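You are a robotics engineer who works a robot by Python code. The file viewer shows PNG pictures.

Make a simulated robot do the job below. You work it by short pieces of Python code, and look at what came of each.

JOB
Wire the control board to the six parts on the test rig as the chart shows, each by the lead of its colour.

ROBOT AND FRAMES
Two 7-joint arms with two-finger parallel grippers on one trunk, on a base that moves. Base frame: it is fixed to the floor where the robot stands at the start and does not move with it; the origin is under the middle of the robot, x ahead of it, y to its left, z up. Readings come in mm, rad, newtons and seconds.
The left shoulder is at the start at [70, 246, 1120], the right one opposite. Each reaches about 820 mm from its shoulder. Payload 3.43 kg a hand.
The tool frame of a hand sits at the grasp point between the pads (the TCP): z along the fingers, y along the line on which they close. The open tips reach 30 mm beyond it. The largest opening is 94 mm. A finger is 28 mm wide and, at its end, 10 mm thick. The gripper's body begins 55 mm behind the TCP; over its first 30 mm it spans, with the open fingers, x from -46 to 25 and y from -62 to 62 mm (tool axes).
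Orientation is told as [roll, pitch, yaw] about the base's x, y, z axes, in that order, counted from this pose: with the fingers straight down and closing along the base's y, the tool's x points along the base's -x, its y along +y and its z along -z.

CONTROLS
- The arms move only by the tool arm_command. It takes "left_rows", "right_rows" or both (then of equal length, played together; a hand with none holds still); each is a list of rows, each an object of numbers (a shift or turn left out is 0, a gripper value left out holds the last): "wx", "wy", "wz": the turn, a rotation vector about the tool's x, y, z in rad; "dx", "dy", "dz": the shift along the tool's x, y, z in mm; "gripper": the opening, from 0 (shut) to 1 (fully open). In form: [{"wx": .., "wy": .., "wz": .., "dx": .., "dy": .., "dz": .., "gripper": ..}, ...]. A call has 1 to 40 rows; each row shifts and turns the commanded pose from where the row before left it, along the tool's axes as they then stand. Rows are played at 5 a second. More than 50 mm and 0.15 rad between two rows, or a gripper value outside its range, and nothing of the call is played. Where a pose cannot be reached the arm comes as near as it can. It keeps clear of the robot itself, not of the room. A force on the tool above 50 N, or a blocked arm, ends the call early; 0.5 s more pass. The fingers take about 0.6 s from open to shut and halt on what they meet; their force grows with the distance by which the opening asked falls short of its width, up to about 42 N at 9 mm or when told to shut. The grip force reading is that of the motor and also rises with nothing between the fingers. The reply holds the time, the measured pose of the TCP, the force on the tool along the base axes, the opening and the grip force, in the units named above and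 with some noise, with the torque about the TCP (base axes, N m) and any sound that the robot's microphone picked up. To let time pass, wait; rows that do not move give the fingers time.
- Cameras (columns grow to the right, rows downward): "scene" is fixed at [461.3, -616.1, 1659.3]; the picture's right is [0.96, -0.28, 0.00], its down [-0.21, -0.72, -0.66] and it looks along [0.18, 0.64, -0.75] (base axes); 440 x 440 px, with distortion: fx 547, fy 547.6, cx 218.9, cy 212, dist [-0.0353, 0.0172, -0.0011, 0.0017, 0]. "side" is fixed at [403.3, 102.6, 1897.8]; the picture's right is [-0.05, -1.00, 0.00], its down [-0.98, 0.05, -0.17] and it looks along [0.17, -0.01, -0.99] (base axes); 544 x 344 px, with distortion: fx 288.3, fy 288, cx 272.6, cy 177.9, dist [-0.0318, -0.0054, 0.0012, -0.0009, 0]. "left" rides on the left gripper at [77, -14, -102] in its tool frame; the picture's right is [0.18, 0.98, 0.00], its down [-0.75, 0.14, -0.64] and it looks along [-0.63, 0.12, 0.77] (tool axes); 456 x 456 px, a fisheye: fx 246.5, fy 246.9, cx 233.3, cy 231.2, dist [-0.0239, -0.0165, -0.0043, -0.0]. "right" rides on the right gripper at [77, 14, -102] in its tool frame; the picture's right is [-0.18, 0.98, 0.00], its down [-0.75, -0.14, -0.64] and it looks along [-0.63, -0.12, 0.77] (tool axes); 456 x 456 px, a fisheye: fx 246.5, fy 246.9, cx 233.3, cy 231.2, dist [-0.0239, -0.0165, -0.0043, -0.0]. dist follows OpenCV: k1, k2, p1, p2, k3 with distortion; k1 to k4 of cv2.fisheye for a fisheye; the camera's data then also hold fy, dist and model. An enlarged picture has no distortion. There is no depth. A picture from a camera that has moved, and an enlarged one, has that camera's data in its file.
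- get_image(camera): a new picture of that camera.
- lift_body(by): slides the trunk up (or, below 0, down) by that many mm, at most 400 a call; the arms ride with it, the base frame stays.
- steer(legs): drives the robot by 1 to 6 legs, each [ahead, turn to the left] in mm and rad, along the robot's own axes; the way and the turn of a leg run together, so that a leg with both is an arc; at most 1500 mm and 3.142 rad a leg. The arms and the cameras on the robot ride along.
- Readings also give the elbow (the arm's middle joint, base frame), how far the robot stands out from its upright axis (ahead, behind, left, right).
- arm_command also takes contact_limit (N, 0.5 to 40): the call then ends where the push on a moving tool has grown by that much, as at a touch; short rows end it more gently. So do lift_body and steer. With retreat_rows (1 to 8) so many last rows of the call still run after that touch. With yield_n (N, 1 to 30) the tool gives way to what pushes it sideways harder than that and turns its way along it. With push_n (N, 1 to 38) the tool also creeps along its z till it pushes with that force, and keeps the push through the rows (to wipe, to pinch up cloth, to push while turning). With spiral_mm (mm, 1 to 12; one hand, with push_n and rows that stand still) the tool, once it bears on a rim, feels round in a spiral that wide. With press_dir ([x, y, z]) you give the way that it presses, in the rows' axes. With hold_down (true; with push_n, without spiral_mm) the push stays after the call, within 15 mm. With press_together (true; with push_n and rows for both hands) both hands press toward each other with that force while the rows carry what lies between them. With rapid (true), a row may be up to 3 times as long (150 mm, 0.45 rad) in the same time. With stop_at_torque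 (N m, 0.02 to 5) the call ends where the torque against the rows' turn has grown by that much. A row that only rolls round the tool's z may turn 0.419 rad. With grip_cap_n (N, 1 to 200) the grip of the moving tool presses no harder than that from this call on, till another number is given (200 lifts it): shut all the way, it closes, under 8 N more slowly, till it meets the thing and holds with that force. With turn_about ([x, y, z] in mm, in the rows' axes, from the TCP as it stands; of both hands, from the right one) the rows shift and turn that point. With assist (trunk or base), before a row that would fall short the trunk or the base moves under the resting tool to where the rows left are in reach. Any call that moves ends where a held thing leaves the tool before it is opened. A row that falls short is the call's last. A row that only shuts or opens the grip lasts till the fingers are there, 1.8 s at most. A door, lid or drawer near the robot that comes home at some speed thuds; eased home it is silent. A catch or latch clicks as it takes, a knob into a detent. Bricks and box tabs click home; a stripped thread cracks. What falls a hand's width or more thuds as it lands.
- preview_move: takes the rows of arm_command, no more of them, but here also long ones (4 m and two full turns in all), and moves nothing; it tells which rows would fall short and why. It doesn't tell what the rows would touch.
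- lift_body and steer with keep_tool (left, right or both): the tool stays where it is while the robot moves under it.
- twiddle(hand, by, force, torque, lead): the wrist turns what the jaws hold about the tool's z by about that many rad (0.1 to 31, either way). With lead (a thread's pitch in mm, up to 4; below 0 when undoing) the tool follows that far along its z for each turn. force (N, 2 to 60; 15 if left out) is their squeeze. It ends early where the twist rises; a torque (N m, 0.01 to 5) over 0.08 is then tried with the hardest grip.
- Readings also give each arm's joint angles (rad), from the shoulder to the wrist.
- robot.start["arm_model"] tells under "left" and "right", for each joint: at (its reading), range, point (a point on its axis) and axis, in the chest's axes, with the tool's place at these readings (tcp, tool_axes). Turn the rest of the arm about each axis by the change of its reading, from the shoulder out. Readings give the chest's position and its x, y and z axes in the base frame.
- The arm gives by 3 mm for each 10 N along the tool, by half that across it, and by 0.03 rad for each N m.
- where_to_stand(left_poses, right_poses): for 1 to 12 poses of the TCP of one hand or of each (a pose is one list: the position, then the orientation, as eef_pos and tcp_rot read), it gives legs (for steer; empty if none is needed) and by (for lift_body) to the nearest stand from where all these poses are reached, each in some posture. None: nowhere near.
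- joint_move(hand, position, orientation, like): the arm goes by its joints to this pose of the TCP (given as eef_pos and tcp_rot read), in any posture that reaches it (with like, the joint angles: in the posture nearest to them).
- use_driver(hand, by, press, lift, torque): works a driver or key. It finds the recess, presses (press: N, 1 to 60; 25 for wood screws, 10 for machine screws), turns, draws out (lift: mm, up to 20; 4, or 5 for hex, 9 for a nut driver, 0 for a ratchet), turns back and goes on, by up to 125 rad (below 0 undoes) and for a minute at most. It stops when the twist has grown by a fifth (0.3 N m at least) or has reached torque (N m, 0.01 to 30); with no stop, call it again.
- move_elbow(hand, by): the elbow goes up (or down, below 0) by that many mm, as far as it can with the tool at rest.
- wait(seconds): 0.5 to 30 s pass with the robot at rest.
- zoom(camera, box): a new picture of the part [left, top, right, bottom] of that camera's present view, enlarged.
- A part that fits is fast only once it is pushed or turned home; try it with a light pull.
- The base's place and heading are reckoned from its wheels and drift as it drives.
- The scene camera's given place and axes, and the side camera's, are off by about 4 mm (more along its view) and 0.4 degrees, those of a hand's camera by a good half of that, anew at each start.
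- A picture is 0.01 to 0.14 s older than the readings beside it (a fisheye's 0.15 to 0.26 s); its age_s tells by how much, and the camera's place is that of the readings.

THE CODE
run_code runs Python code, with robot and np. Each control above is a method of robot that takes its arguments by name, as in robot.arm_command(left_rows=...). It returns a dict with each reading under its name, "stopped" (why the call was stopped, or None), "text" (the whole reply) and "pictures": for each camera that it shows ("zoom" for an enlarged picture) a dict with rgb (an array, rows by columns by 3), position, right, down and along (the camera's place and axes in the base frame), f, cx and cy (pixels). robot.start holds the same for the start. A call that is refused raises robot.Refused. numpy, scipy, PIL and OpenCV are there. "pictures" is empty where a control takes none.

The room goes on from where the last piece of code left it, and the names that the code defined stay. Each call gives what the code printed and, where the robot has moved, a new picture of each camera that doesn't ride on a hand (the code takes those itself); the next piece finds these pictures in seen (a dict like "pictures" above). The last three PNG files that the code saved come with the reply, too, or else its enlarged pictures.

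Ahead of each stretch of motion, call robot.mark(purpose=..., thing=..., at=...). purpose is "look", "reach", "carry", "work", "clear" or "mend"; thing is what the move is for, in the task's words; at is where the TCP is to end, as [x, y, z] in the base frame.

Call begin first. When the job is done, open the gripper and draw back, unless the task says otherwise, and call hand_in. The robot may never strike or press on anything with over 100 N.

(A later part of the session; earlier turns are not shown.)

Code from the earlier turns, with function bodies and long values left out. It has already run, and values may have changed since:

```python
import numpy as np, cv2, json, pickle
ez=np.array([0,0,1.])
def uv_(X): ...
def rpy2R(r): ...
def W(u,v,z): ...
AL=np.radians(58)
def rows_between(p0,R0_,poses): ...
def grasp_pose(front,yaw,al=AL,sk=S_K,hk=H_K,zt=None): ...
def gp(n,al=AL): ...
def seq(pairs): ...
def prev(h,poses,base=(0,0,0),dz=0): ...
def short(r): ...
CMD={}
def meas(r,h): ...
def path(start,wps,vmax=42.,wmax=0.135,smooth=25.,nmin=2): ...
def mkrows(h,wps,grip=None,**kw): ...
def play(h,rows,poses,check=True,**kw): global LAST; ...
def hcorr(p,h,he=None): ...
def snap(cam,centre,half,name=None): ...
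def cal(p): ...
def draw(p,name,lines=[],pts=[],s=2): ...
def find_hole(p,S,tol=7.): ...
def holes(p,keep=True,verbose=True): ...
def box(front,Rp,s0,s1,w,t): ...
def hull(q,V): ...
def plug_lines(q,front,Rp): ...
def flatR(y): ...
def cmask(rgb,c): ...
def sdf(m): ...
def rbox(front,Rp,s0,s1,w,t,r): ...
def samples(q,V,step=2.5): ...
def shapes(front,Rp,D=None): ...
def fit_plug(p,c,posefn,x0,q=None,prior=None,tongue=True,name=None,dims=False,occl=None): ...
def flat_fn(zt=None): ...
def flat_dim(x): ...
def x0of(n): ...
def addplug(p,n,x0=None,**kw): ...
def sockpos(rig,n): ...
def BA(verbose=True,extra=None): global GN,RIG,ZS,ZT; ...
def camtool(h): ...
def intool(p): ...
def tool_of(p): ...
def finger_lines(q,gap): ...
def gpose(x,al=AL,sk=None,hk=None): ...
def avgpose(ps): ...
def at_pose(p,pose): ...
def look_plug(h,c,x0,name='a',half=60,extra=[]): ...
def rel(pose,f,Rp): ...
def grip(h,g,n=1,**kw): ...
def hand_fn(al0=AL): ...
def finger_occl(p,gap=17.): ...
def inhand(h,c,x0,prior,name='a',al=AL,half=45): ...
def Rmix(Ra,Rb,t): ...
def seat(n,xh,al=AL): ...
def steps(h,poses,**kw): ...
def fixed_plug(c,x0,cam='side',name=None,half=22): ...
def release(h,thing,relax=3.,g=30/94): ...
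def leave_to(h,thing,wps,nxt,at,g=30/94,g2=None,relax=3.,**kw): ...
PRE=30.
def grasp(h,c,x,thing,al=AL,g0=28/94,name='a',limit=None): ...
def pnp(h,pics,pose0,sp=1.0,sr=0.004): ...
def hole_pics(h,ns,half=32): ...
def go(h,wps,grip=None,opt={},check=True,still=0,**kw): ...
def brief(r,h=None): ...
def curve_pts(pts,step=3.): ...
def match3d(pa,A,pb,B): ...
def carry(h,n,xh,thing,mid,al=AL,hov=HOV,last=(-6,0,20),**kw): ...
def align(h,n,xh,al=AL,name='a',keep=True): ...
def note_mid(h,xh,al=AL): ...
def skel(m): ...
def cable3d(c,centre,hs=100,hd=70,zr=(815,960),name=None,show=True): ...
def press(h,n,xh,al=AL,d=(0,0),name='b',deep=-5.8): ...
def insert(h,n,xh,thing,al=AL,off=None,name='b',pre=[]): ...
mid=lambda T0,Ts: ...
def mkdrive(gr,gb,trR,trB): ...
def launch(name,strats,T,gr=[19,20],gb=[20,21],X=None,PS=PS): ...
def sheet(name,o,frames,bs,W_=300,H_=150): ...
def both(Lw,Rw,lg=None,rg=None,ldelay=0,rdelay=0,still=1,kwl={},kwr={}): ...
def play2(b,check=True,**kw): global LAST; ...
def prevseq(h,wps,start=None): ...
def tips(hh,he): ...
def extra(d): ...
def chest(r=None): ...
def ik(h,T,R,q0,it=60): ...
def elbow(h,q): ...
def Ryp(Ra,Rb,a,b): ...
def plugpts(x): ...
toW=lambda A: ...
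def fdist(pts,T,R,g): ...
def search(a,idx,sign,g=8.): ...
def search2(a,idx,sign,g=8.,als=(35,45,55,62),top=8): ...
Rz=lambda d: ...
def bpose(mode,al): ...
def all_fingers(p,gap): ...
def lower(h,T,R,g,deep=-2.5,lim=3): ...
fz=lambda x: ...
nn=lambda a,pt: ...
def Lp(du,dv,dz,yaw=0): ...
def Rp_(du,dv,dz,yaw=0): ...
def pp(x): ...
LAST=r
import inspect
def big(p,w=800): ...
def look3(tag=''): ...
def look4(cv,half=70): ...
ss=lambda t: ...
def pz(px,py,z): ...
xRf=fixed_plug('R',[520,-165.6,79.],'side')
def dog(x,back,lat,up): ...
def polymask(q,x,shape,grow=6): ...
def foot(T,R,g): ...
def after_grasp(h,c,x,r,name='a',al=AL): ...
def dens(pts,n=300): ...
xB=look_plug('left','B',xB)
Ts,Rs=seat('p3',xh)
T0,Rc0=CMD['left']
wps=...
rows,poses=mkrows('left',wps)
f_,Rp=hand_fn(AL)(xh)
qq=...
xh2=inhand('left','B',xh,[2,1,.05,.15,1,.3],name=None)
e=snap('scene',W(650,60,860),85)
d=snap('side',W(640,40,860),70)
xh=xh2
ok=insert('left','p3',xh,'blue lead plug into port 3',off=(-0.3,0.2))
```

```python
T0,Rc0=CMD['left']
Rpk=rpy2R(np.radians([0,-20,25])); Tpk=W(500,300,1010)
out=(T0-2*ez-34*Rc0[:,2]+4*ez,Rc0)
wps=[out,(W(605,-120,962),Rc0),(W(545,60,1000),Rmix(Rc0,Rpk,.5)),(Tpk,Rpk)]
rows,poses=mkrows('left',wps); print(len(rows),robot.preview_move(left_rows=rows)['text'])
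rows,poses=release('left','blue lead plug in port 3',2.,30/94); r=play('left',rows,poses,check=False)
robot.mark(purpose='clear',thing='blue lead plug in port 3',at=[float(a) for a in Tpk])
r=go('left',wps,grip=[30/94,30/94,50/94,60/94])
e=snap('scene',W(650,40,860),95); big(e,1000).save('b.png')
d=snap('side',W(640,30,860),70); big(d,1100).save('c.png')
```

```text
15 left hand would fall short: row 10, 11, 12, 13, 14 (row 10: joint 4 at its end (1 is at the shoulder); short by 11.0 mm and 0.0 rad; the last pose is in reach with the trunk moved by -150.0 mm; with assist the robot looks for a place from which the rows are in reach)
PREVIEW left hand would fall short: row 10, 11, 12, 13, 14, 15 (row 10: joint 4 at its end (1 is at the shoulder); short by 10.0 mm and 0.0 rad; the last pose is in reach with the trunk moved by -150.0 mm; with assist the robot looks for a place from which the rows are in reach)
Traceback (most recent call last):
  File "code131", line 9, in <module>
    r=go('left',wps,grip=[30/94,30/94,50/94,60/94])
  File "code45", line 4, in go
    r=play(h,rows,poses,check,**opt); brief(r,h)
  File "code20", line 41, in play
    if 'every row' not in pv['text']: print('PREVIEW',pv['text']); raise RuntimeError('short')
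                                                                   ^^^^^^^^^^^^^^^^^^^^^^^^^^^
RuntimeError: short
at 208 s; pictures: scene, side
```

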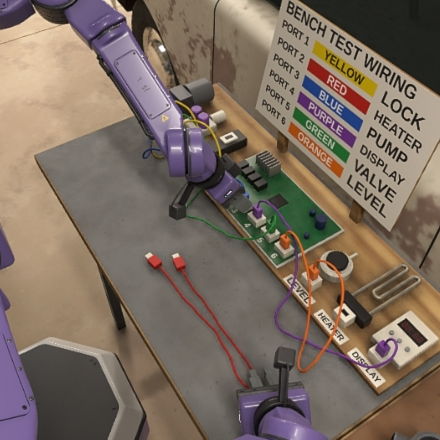

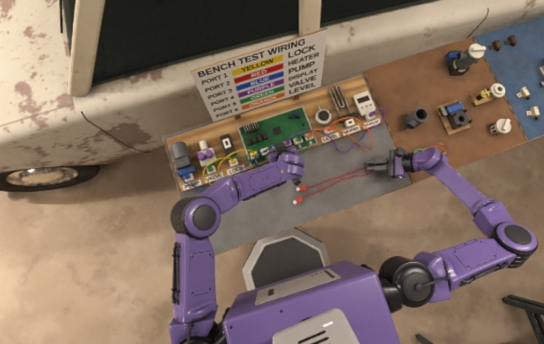

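```python
T0,Rc0=CMD['left']
out=(T0-34*Rc0[:,2]+4*ez,Rc0)
for (pu,pv_,pz_,pit) in [(560,340,990,-5),(575,360,985,0),(590,380,980,0)]:
    Rpk=rpy2R(np.radians([0,pit,25])); Tpk=W(pu,pv_,pz_)
    wps=[out,(W(608,-118,962),Rc0),(W(570,70,990),Rmix(Rc0,Rpk,.5)),(Tpk,Rpk)]
    rows,poses=mkrows('left',wps); t=robot.preview_move(left_rows=rows)['text']; print(len(rows),t[:150])
    if 'every row' in t: break
robot.mark(purpose='clear',thing='blue lead plug in port 3',at=[float(a) for a in Tpk])
r=go('left',wps,grip=[30/94,30/94,50/94,60/94])
e=snap('scene',W(650,40,860),95); big(e,1000).save('b.png')
d=snap('side',W(640,30,860),70); big(d,1100).save('c.png')
```

```text
15 every row is in reach
left uvz [559.23 339.04 990.5 ] rpy [-0.1 -4.9 25. ] F [-0.8  0.5  0.1] gap 59.5 0.0 q [ 2.51  1.63  0.57  2.18 -1.15 -1.79  1.33] t 211.2 chest z 1205.2
rows 15 err [-0.77 -0.96  0.5 ] [-0.13  0.02  0.03]
at 211 s; pictures: scene, side, b.png, c.png
```

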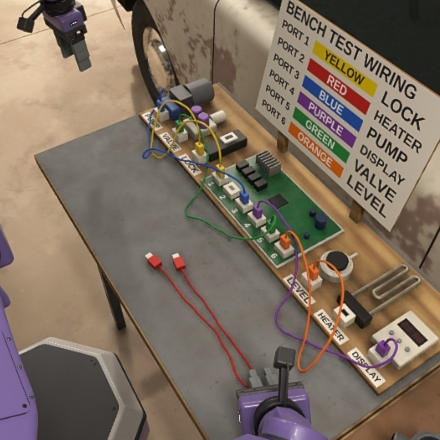

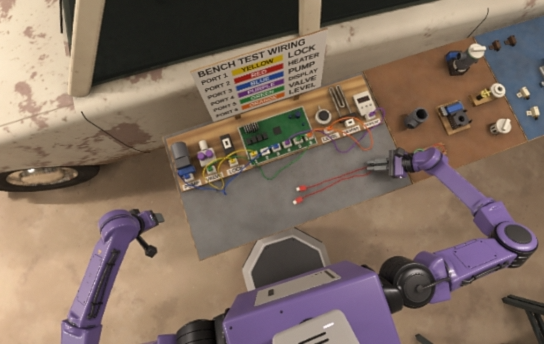

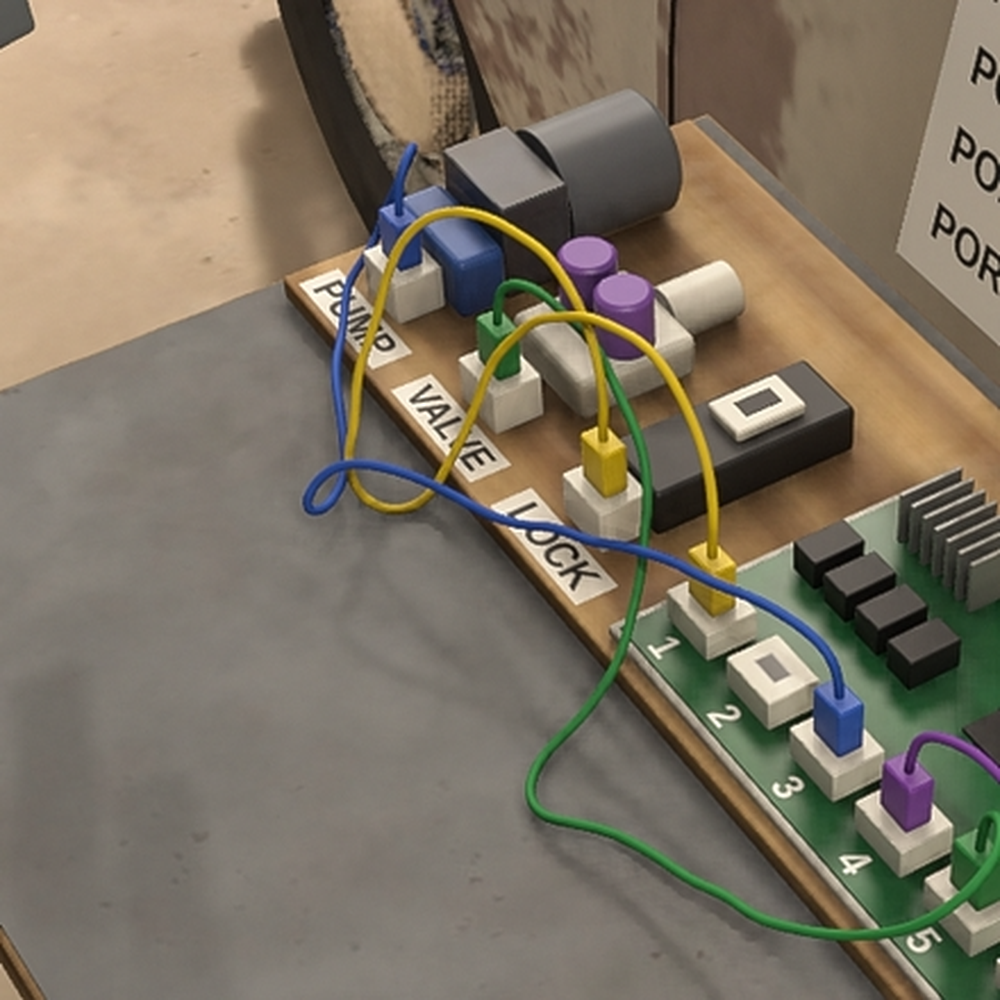

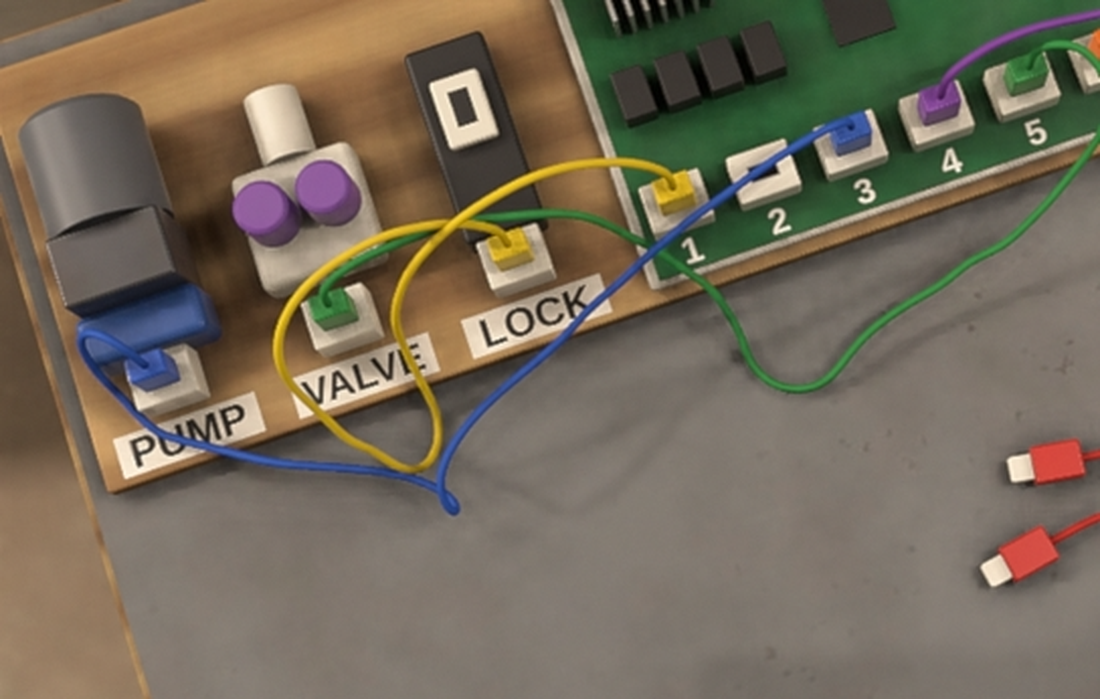

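```python
print('blue'); _=cable3d('B',W(680,-70,890),55,40)
print('orange'); _=cable3d('O',W(660,-420,880),85,60)
print('purple'); _=cable3d('P',W(650,-400,870),100,70)
e=snap('scene',W(600,-380,850),120); big(e,1000).save('b.png')
d=snap('side',W(590,-350,850),75); big(d,1100).save('c.png')
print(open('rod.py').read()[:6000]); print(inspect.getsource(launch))
```

```text
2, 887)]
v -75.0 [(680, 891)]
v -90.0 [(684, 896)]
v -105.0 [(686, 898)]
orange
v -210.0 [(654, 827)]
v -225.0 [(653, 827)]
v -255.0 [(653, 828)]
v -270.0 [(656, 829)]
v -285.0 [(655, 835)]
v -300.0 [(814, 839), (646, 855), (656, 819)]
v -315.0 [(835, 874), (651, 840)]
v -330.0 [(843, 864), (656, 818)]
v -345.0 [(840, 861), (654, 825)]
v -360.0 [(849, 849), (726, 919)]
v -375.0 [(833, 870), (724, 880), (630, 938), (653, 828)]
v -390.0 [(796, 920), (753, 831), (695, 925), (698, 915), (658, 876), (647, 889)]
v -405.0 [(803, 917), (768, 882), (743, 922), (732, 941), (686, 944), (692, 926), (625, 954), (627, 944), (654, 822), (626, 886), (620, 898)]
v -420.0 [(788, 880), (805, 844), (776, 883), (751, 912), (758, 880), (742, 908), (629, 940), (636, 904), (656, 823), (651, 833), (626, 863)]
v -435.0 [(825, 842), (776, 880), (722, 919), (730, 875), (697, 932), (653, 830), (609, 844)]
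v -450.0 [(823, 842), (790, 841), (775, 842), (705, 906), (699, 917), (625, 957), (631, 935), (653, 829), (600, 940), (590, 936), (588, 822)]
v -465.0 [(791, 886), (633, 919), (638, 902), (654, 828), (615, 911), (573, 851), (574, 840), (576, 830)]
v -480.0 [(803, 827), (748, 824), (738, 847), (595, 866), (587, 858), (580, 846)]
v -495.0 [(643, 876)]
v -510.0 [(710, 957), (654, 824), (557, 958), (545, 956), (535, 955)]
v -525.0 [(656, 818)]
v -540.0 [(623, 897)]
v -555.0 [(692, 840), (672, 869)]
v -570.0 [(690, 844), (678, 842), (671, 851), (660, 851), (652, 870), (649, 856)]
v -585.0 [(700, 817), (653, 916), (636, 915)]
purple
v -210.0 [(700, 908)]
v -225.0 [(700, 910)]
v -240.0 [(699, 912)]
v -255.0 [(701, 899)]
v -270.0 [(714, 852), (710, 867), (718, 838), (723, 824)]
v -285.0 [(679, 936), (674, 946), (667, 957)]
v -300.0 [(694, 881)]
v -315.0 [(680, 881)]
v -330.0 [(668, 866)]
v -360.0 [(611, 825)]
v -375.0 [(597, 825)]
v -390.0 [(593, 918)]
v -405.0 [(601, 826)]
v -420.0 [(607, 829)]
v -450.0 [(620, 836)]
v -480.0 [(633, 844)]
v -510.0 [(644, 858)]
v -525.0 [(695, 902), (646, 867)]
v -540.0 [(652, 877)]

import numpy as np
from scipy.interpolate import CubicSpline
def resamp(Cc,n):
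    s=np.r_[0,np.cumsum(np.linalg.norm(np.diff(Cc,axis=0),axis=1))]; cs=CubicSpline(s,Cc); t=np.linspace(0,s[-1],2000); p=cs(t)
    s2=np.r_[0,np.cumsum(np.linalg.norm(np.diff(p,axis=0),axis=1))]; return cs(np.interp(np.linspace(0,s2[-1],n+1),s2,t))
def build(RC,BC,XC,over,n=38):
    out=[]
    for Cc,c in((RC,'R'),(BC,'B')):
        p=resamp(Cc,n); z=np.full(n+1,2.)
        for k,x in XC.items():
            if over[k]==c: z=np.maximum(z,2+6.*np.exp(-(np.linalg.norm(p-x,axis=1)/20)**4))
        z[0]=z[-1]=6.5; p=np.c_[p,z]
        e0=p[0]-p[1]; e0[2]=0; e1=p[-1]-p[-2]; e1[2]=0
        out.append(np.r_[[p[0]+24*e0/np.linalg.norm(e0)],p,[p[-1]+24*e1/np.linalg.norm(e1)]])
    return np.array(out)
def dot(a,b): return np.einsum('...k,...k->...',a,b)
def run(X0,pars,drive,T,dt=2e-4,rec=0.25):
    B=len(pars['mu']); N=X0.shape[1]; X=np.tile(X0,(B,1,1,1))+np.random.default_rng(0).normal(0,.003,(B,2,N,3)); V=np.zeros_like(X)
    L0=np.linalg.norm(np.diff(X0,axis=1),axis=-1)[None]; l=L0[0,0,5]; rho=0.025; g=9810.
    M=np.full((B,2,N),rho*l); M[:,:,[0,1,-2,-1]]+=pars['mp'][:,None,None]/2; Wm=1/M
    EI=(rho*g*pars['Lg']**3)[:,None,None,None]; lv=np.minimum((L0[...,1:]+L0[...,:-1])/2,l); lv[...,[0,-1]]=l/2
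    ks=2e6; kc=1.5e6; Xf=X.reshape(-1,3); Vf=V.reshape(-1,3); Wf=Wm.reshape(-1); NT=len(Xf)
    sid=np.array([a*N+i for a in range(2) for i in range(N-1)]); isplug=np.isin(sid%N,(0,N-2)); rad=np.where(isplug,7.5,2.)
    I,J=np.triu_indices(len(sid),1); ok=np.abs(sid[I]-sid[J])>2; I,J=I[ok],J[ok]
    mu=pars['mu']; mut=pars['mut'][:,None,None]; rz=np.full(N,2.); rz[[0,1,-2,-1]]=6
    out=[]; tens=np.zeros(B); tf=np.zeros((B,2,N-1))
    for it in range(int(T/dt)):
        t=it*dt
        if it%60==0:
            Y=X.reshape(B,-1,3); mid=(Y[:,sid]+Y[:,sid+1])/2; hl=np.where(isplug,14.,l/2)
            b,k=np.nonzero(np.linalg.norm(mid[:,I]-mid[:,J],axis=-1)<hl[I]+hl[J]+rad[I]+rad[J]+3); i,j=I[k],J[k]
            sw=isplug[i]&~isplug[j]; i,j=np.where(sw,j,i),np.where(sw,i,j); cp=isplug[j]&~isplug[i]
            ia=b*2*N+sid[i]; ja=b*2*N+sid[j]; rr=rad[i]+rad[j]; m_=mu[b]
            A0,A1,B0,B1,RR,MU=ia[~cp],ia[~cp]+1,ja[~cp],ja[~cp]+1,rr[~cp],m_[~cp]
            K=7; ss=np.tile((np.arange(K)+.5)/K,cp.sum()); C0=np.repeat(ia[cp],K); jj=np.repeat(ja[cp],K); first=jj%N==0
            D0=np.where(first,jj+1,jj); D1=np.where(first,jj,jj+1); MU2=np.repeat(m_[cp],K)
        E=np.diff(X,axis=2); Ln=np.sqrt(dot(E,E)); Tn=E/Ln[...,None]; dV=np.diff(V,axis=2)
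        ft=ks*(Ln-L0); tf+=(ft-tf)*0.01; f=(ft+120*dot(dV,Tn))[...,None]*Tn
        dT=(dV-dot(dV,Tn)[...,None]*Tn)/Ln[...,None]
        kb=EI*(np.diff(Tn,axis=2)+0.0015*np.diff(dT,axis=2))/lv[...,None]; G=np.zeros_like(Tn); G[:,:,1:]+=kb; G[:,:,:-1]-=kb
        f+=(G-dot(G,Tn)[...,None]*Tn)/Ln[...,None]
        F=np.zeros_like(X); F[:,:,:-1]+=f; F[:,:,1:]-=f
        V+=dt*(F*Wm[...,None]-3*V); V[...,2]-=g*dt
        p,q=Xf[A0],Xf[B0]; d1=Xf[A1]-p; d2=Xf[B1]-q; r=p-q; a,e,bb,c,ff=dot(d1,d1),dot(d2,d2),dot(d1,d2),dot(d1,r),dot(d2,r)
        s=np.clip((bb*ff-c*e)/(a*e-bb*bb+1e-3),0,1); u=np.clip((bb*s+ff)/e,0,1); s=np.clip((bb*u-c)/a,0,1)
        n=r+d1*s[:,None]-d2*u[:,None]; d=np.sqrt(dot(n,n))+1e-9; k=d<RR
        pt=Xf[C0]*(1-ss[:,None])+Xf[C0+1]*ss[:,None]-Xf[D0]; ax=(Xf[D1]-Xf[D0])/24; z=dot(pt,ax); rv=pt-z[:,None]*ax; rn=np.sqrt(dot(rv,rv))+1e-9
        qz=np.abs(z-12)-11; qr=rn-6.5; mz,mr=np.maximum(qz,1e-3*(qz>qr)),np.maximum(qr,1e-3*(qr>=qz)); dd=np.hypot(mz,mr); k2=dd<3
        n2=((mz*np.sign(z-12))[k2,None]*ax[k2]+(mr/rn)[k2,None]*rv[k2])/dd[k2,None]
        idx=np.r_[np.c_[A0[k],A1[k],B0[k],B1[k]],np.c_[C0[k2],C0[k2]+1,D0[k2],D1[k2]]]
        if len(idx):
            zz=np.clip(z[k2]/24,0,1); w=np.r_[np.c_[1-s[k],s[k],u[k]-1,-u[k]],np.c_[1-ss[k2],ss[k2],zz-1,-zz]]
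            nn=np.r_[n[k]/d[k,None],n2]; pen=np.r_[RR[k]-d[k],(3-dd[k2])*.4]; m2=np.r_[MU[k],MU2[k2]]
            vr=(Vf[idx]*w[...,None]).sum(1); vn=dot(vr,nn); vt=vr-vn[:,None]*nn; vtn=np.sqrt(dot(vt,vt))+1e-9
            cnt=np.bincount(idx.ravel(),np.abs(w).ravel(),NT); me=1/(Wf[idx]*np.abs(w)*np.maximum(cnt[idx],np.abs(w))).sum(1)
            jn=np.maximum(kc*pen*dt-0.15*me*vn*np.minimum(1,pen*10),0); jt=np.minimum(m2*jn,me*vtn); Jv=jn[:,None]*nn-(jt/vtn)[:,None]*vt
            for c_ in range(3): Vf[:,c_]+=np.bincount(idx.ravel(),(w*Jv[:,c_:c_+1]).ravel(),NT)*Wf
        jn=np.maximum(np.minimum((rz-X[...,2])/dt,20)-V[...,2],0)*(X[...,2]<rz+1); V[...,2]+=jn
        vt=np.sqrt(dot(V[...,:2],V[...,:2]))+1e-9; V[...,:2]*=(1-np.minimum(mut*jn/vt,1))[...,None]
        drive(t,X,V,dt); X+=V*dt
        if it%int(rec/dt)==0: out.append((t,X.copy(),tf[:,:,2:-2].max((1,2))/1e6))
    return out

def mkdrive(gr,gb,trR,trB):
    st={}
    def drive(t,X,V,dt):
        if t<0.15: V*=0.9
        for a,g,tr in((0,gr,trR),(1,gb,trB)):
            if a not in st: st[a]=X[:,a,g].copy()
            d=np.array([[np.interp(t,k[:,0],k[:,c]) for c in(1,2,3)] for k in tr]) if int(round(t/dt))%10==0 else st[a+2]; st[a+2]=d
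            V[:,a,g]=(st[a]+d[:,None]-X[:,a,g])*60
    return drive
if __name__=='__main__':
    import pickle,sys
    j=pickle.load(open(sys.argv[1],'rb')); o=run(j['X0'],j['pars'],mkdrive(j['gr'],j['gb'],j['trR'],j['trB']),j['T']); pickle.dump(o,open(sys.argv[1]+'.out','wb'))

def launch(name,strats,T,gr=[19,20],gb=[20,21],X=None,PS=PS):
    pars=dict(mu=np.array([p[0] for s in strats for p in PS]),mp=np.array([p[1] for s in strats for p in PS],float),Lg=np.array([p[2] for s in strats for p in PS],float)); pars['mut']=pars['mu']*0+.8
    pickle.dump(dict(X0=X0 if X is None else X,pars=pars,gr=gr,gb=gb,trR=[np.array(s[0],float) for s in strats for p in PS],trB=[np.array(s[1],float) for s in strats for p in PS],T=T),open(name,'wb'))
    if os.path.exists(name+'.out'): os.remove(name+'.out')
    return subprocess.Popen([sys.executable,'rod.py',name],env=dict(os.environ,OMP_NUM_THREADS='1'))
at 211 s; pictures: b.png, c.png
```

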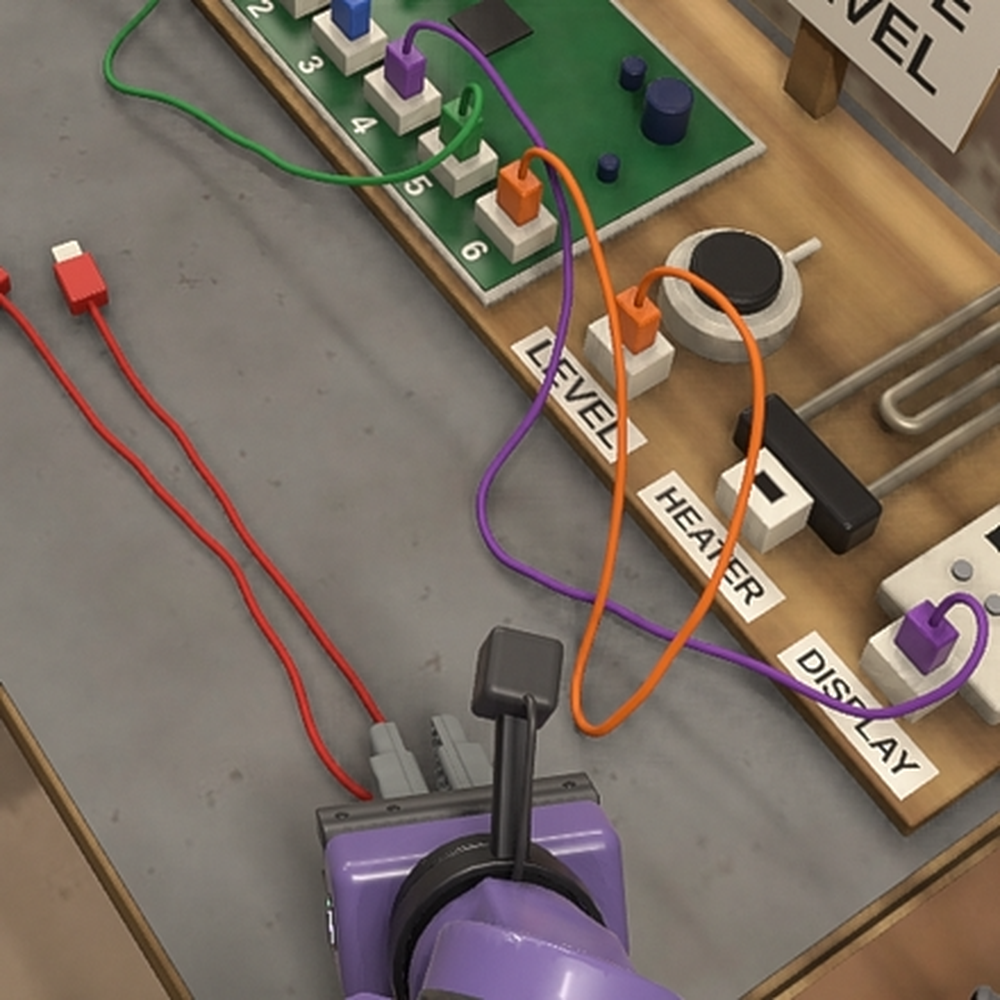

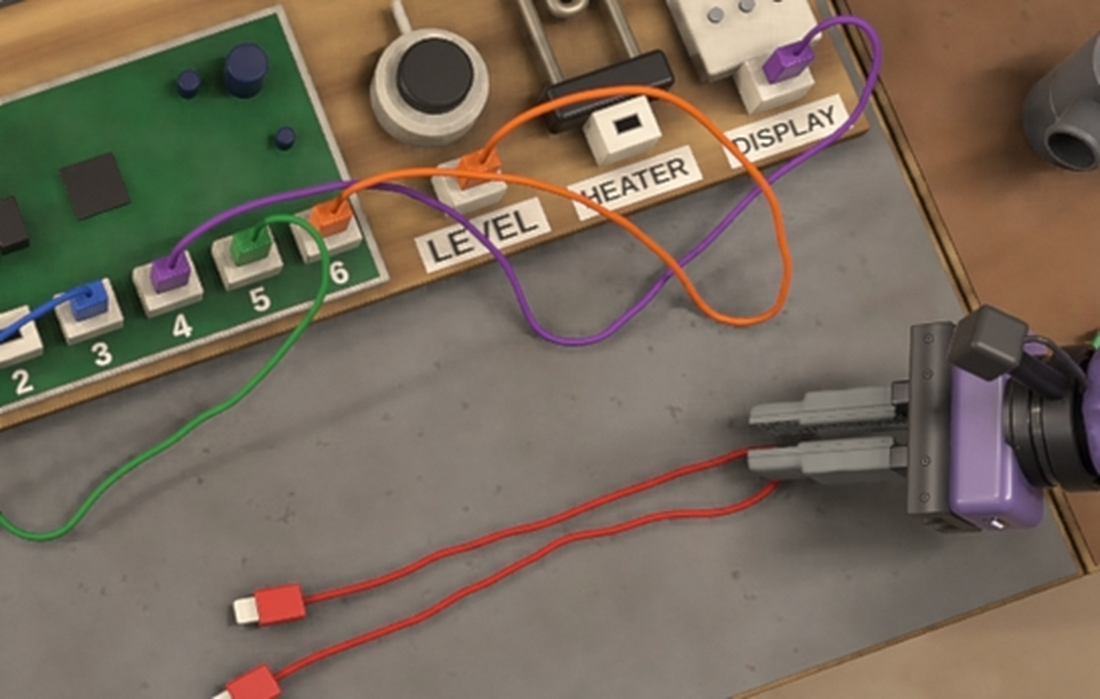

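```python
xR=fixed_plug('R',xRf,'side')
Tg,Rg=gpose(xR); T0,Rc0=CMD['right']
wps=[(T0+W(0,4,36),Rmix(Rc0,Rg,.08)),(W(509,-330,900),Rmix(Rc0,Rg,.6)),(Tg+W(-2,-16,42),Rmix(Rc0,Rg,.97)),(Tg+PRE*ez,Rg)]
robot.mark(purpose='reach',thing='far plug of the red lead',at=[float(a) for a in Tg])
r=go('right',wps,grip=[13/94,22/94,28/94,28/94],still=1)
xR=look_plug('right','R',xR)
```

```text
side plug [ 520.16 -166.46   80.47] 0.19 0.95
right uvz [ 512.04 -196.92  878.4 ] rpy [ -0.1  58.  -82.7] F [0.  0.1 0. ] gap 27.5 0.1 q [ 1.51  1.26  0.91  2.06  2.58  0.5  -1.96] t 213.6 chest z 1204.8
rows 10 err [-2.9   0.63  0.03] [0.04 0.04 0.24]
plug [ 519.9  -166.6    79.79] 0.18 0.95
at 214 s; pictures: scene, side, a.png
```

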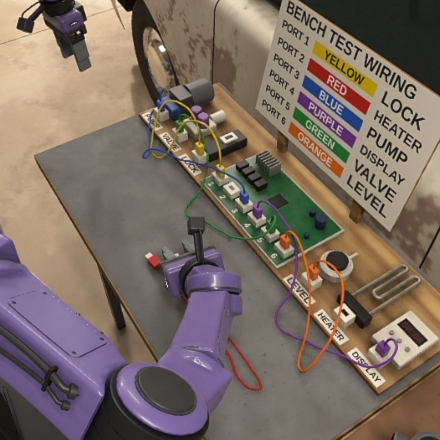

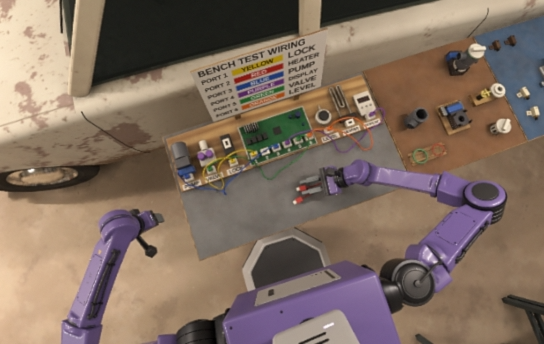

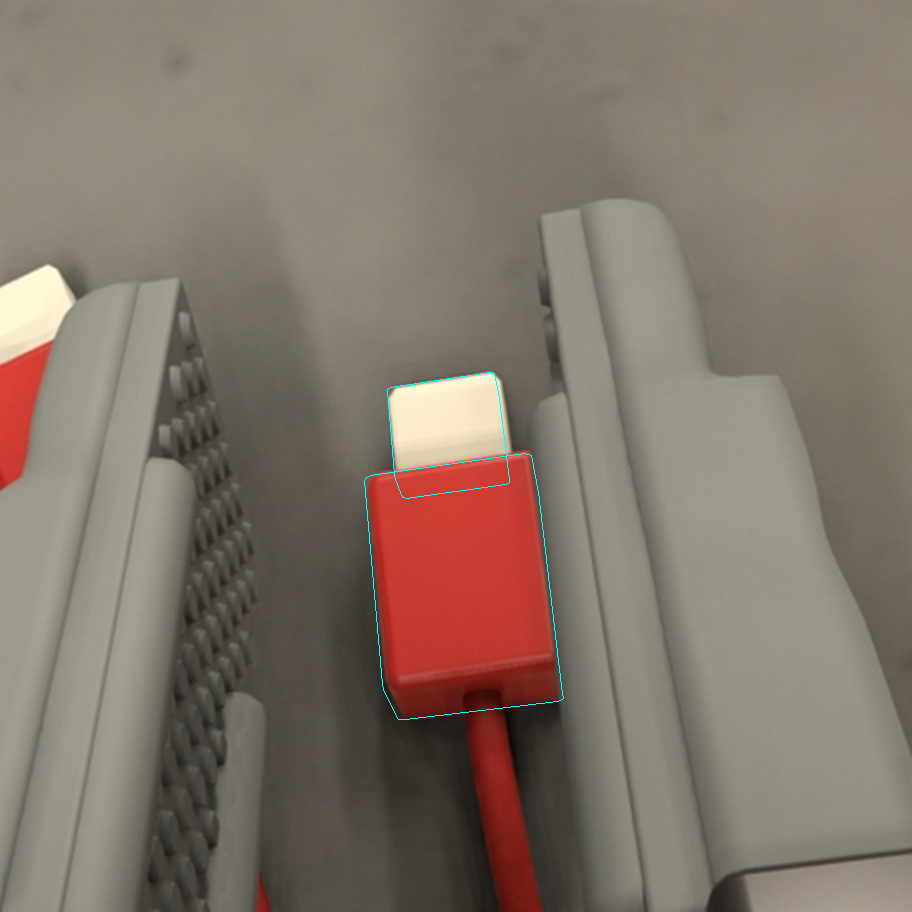

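```python
xh=grasp('right','R',xR,'far plug of the red lead',g0=28/94,limit=4)
Ts,Rs=seat('p2',xh); T0,Rc0=CMD['right']; print(uv_(Ts))
wps=[(T0+W(2,3,40),Rmix(Rc0,Rs,.06)),(W(560,-140,922),Rmix(Rc0,Rs,.5)),(Ts+W(-80,-4,30),Rmix(Rc0,Rs,.93)),(Ts+W(-48,0,18),Rs),(Ts+18*ez,Rs)]
rows,poses=mkrows('right',wps)
print(len(rows),robot.preview_move(right_rows=rows)['text'])
qq=np.array(LAST['right_joint angles']); f_,Rp=hand_fn(AL)(xh)
for T_,R_ in poses:
    qq,ok=ik('right',T_,R_,qq)
    print(uv_(T_).round(0),'tip',uv_(T_+R_@(f_+11*Rp[:,0])).round(0),'cam',uv_(T_+R_@[77,14,-102]).round(0),qq.round(2),ok)
print('blue'); _=cable3d('B',W(680,-70,890),55,40)
print('green'); _=cable3d('G',W(640,-70,860),55,40)
```

```text
right uvz [ 514.61 -197.06  849.  ] rpy [ -0.2  57.8 -83.9] F [-0.4 -0.4 -0.3] gap 27.5 0.0 q [ 1.27  1.23  1.09  1.98  2.58  0.49 -2.01] t 215.4 chest z 1208.2
right uvz [ 514.28 -197.48  848.6 ] rpy [ -0.2  57.8 -83.9] F [-0.9 -0.2 -0.1] gap 17.0 42.1 q [ 1.27  1.23  1.09  1.98  2.58  0.49 -2.01] t 216.1 chest z 1208.2
z [849.  848.6 848.4] dn -0.29
lean err -0.08
in hand [ 0.52  0.36 -0.25 -0.08  1.12 -0.01] 0.11 0.97
[670.79 -91.39 885.97]
19 every row is in reach
[ 516. -196.  860.] tip [ 522. -154.  837.] cam [ 520. -240.  981.] [ 1.35  1.24  1.05  2.01  2.5   0.49 -1.94] True
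[ 519. -192.  885.] tip [ 524. -151.  859.] cam [ 518. -227. 1009.] [ 1.53  1.24  0.94  2.08  2.3   0.5  -1.77] True
[ 525. -185.  895.] tip [ 528. -146.  865.] cam [ 518. -209. 1021.] [ 1.65  1.19  0.88  2.1   2.14  0.5  -1.67] True
[ 531. -177.  899.] tip [ 533. -141.  867.] cam [ 516. -192. 1026.] [ 1.75  1.12  0.82  2.11  2.01  0.5  -1.58] True
[ 537. -169.  904.] tip [ 539. -136.  869.] cam [ 514. -175. 1031.] [ 1.83  1.04  0.77  2.12  1.9   0.5  -1.51] True
[ 543. -162.  909.] tip [ 545. -131.  871.] cam [ 512. -160. 1034.] [ 1.9   0.95  0.74  2.12  1.8   0.5  -1.44] True
[ 549. -154.  913.] tip [ 551. -126.  874.] cam [ 509. -145. 1035.] [ 1.97  0.86  0.71  2.12  1.7   0.51 -1.38] True
[ 555. -146.  918.] tip [ 558. -121.  876.] cam [ 506. -131. 1036.] [ 2.02  0.77  0.68  2.12  1.61  0.51 -1.32] True
[ 561. -139.  921.] tip [ 565. -117.  878.] cam [ 502. -119. 1033.] [ 2.06  0.68  0.67  2.12  1.52  0.53 -1.27] True
[ 565. -132.  921.] tip [ 571. -114.  876.] cam [ 497. -108. 1027.] [ 2.1   0.58  0.66  2.12  1.41  0.54 -1.21] True
[ 570. -126.  920.] tip [ 577. -111.  874.] cam [ 492.  -99. 1019.] [ 2.12  0.49  0.65  2.12  1.31  0.56 -1.16] True
[ 574. -119.  919.] tip [ 584. -107.  873.] cam [ 487.  -92. 1010.] [ 2.14  0.41  0.64  2.11  1.2   0.59 -1.12] True
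[ 579. -113.  918.] tip [ 590. -104.  872.] cam [ 484.  -86. 1001.] [ 2.15  0.32  0.64  2.11  1.11  0.63 -1.09] True
[ 583. -107.  917.] tip [ 597. -100.  872.] cam [480. -81. 991.] [ 2.17  0.24  0.64  2.1   1.02  0.67 -1.08] True
[ 588. -100.  916.] tip [605. -96. 871.] cam [479. -78. 980.] [ 2.18  0.16  0.63  2.09  0.93  0.72 -1.07] True
[602. -95. 912.] tip [622. -93. 868.] cam [487. -77. 966.] [ 2.17  0.07  0.61  2.04  0.87  0.75 -1.09] True
[631. -92. 906.] tip [653. -91. 863.] cam [512. -78. 953.] [ 2.14  0.01  0.59  1.94  0.87  0.74 -1.16] True
[660. -91. 904.] tip [683. -91. 861.] cam [541. -78. 950.] [ 2.11 -0.01  0.57  1.84  0.94  0.69 -1.24] True
[671. -91. 904.] tip [693. -91. 861.] cam [551. -78. 950.] [ 2.1  -0.01  0.56  1.8   0.97  0.67 -1.28] True
blue
v 45.0 [(638, 859)]
v 30.0 [(644, 861)]
v 15.0 [(650, 867)]
v 0.0 [(655, 871)]
v -15.0 [(662, 876)]
v -30.0 [(668, 882)]
v -45.0 [(672, 887)]
v -60.0 [(676, 889)]
v -90.0 [(683, 896)]
v -105.0 [(687, 899)]
green
v 30.0 [(705, 880)]
v 15.0 [(703, 873), (697, 895)]
v 0.0 [(688, 911), (694, 881)]
v -15.0 [(684, 881)]
v -30.0 [(671, 939), (678, 907), (675, 919), (665, 955), (675, 892), (693, 815), (673, 882), (686, 825)]
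v -45.0 [(681, 831), (678, 841), (664, 898), (657, 867), (652, 849)]
v -60.0 [(606, 821)]
v -75.0 [(593, 821)]
v -90.0 [(682, 829), (679, 840), (653, 884), (650, 895), (589, 863)]
v -105.0 [(594, 892), (602, 831)]
v -135.0 [(679, 837), (653, 886)]
v -165.0 [(647, 913), (618, 842)]
v -180.0 [(680, 835), (621, 847)]
v -195.0 [(626, 851)]
v -210.0 [(632, 859)]
at 216 s; pictures: scene, side, a.png
```

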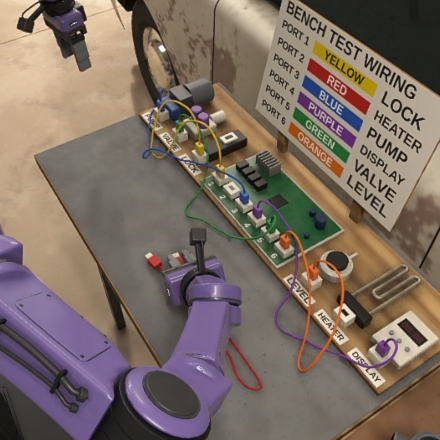

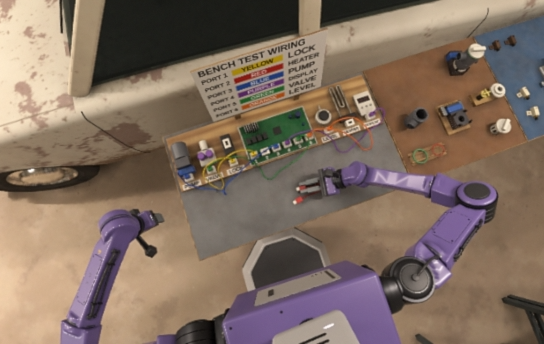

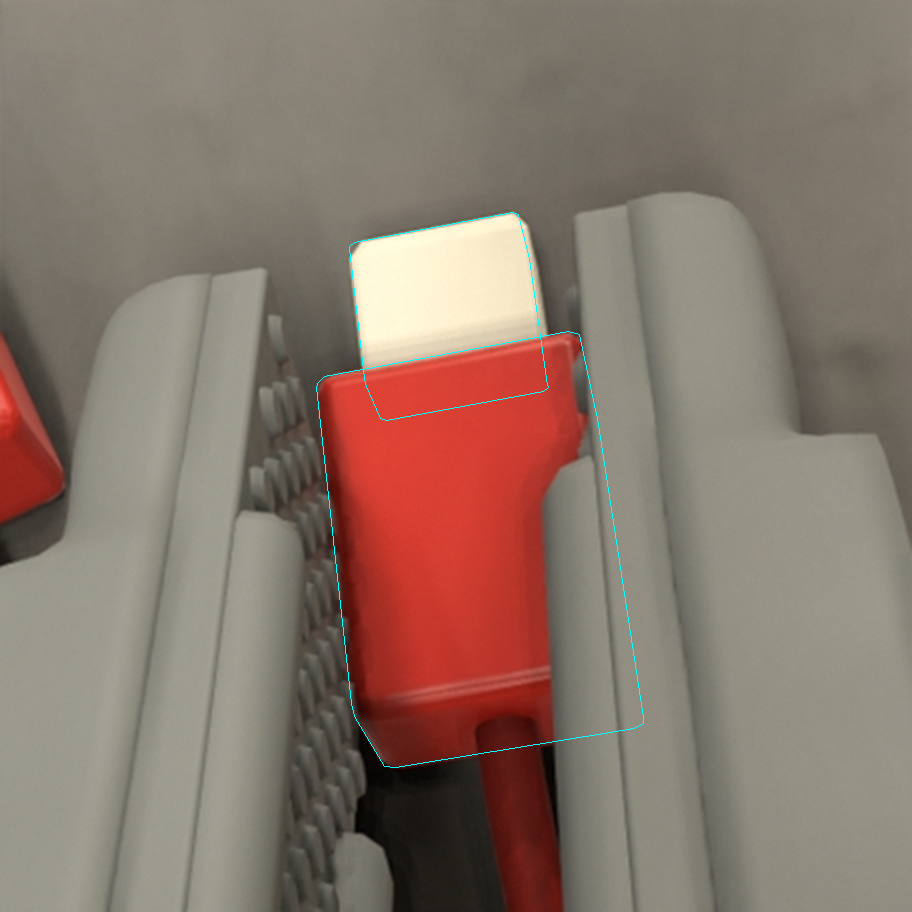

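```python
wps=[(T0+W(2,3,40),Rmix(Rc0,Rs,.06)),(W(560,-140,922),Rmix(Rc0,Rs,.5)),(Ts+W(-76,-4,28),Rmix(Rc0,Rs,.93)),(Ts+W(-48,0,17),Rs),(Ts+W(-22,0,16.5),Rs)]
rows,poses=mkrows('right',wps)
# keep the flow: replace the slow end by a gentle last stretch
poses=poses[:-1]+[(Ts+W(u_,0,16.5),Rs) for u_ in(-19,-9,-2.5,0,0,0)]
print([uv_(p_[0]-Ts).round(0).tolist() for p_ in poses[-9:]])
rows=rows_between(*CMD['right'],poses)
robot.mark(purpose='carry',thing='red lead plug to port 2',at=[float(a) for a in Ts])
r=play('right',rows,poses); brief(r,'right')
xh2=inhand('right','R',xh,[2,1,.05,.15,1,.3],name=None)
ok=align('right','p2',xh2); print(ok)
e=snap('scene',W(600,-160,850),85); big(e,1000).save('b.png')
d=snap('side',W(590,-150,850),70); big(d,1100).save('c.png')
```

```text
[[-74.0, -6.0, 27.0], [-55.0, -2.0, 21.0], [-31.0, -0.0, 17.0], [-19.0, -0.0, 16.0], [-9.0, 0.0, 16.0], [-2.0, -0.0, 16.0], [0.0, 0.0, 16.0], [0.0, 0.0, 16.0], [0.0, 0.0, 16.0]]
right uvz [669.87 -90.48 901.4 ] rpy [  0.9 -32.1  15.5] F [-0.6  0.3 -1.9] gap 16.7 42.4 q [ 2.1  -0.02  0.56  1.8   0.98  0.68 -1.28] t 221.0 chest z 1206.5
in hand [ 0.67  0.13 -0.25 -0.09  0.66 -0.02] 0.09 0.84
cam [671.77 -92.16 900.22] read [669.87 -90.48 901.4 ] cmd [670.79 -91.39 902.47]
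pnp ['p2'] shift [0.24 0.59 0.27] [ 0.48 -0.14  0.2 ] rms 0.06
tip - socket [0.3  0.54 3.97] axis [   0.09    0.23 -100.  ]
True
at 221 s; pictures: scene, side, a.png, b.png, c.png
```

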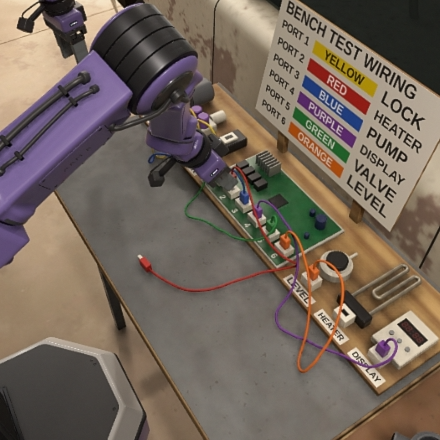

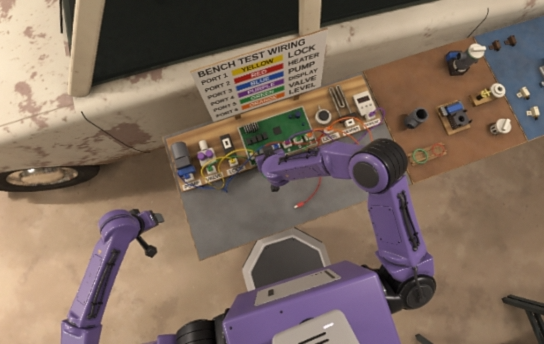

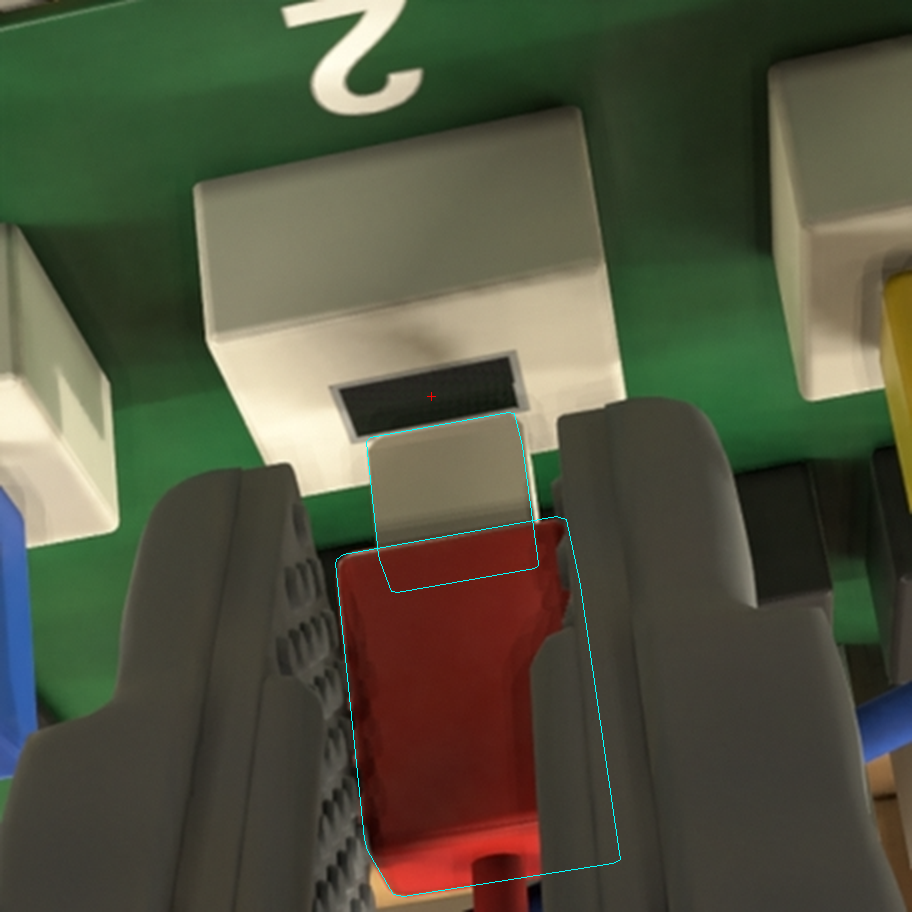

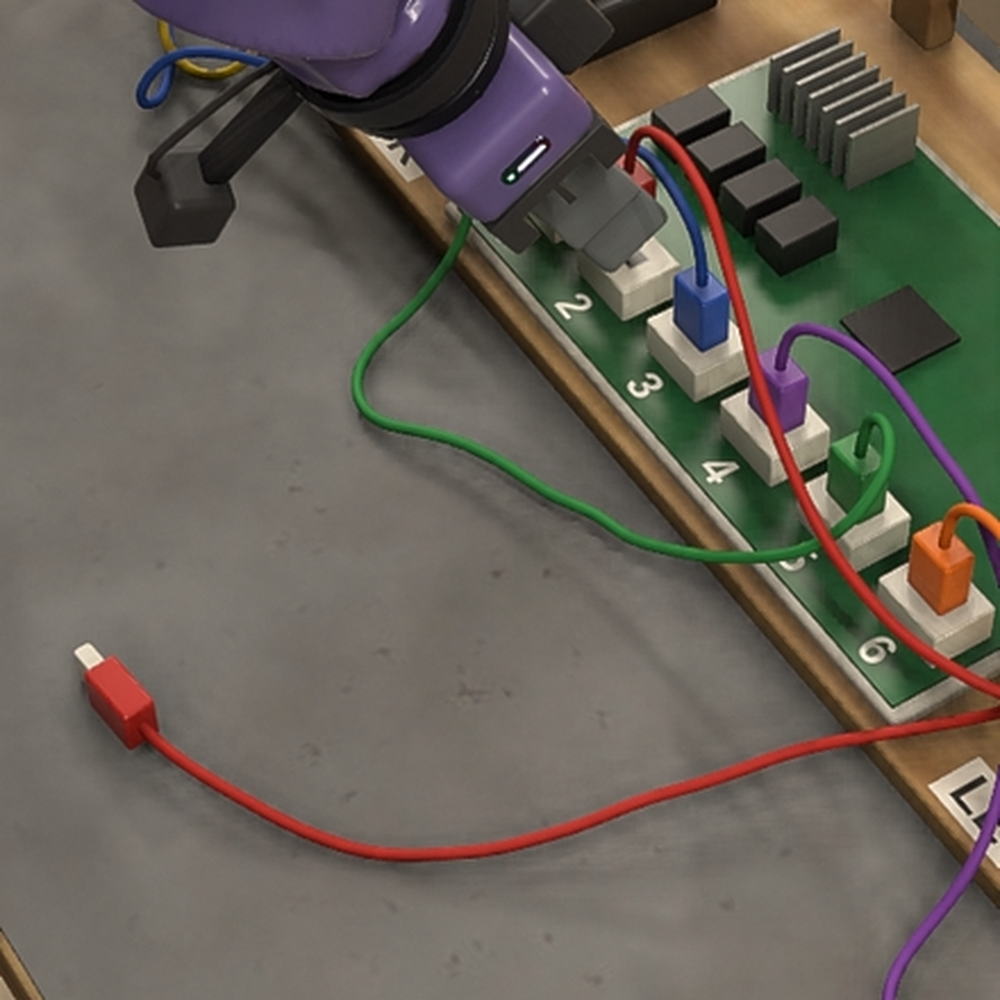

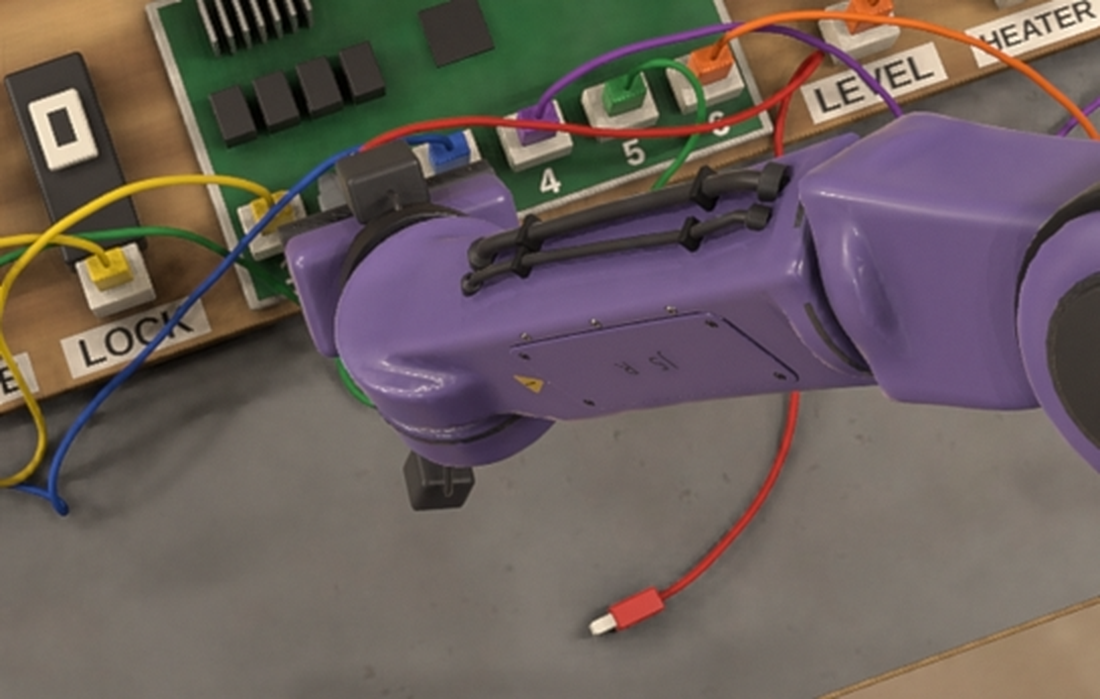

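```python
xh=xh2
ok=insert('right','p2',xh,'red lead plug into port 2',off=(0,-0.3)); print(ok)
e=snap('scene',W(590,-240,850),90); big(e,1000).save('c.png')
```

```text
right uvz [670.38 -91.58 894.3 ] rpy [  0.9 -32.4  16.2] F [0.4 0.2 2.8] gap 16.7 41.5 q [ 2.08 -0.02  0.55  1.79  0.94  0.67 -1.25] t 222.6 chest z 1206.6
entered: above seat 8.2
right uvz [669.62 -91.66 885.9 ] rpy [  0.9 -32.6  16.3] F [ 0.5 -1.1  8.4] gap 16.7 41.7 q [ 2.06 -0.03  0.55  1.78  0.9   0.68 -1.23] t 223.7 chest z 1206.9
['heard: snap']
pressed: above seat [-1.17 -0.3  -0.23] snap True
right uvz [670.   -91.78 886.3 ] rpy [  0.9 -31.9  16.3] F [ 2.   2.3 -4.2] gap 16.7 42.3 q [ 2.06 -0.02  0.55  1.78  0.93  0.67 -1.25] t 224.5 chest z 1205.9
pulled: above seat [-0.79 -0.42  0.17]
True
at 224 s; pictures: scene, side, b.png, c.png
```

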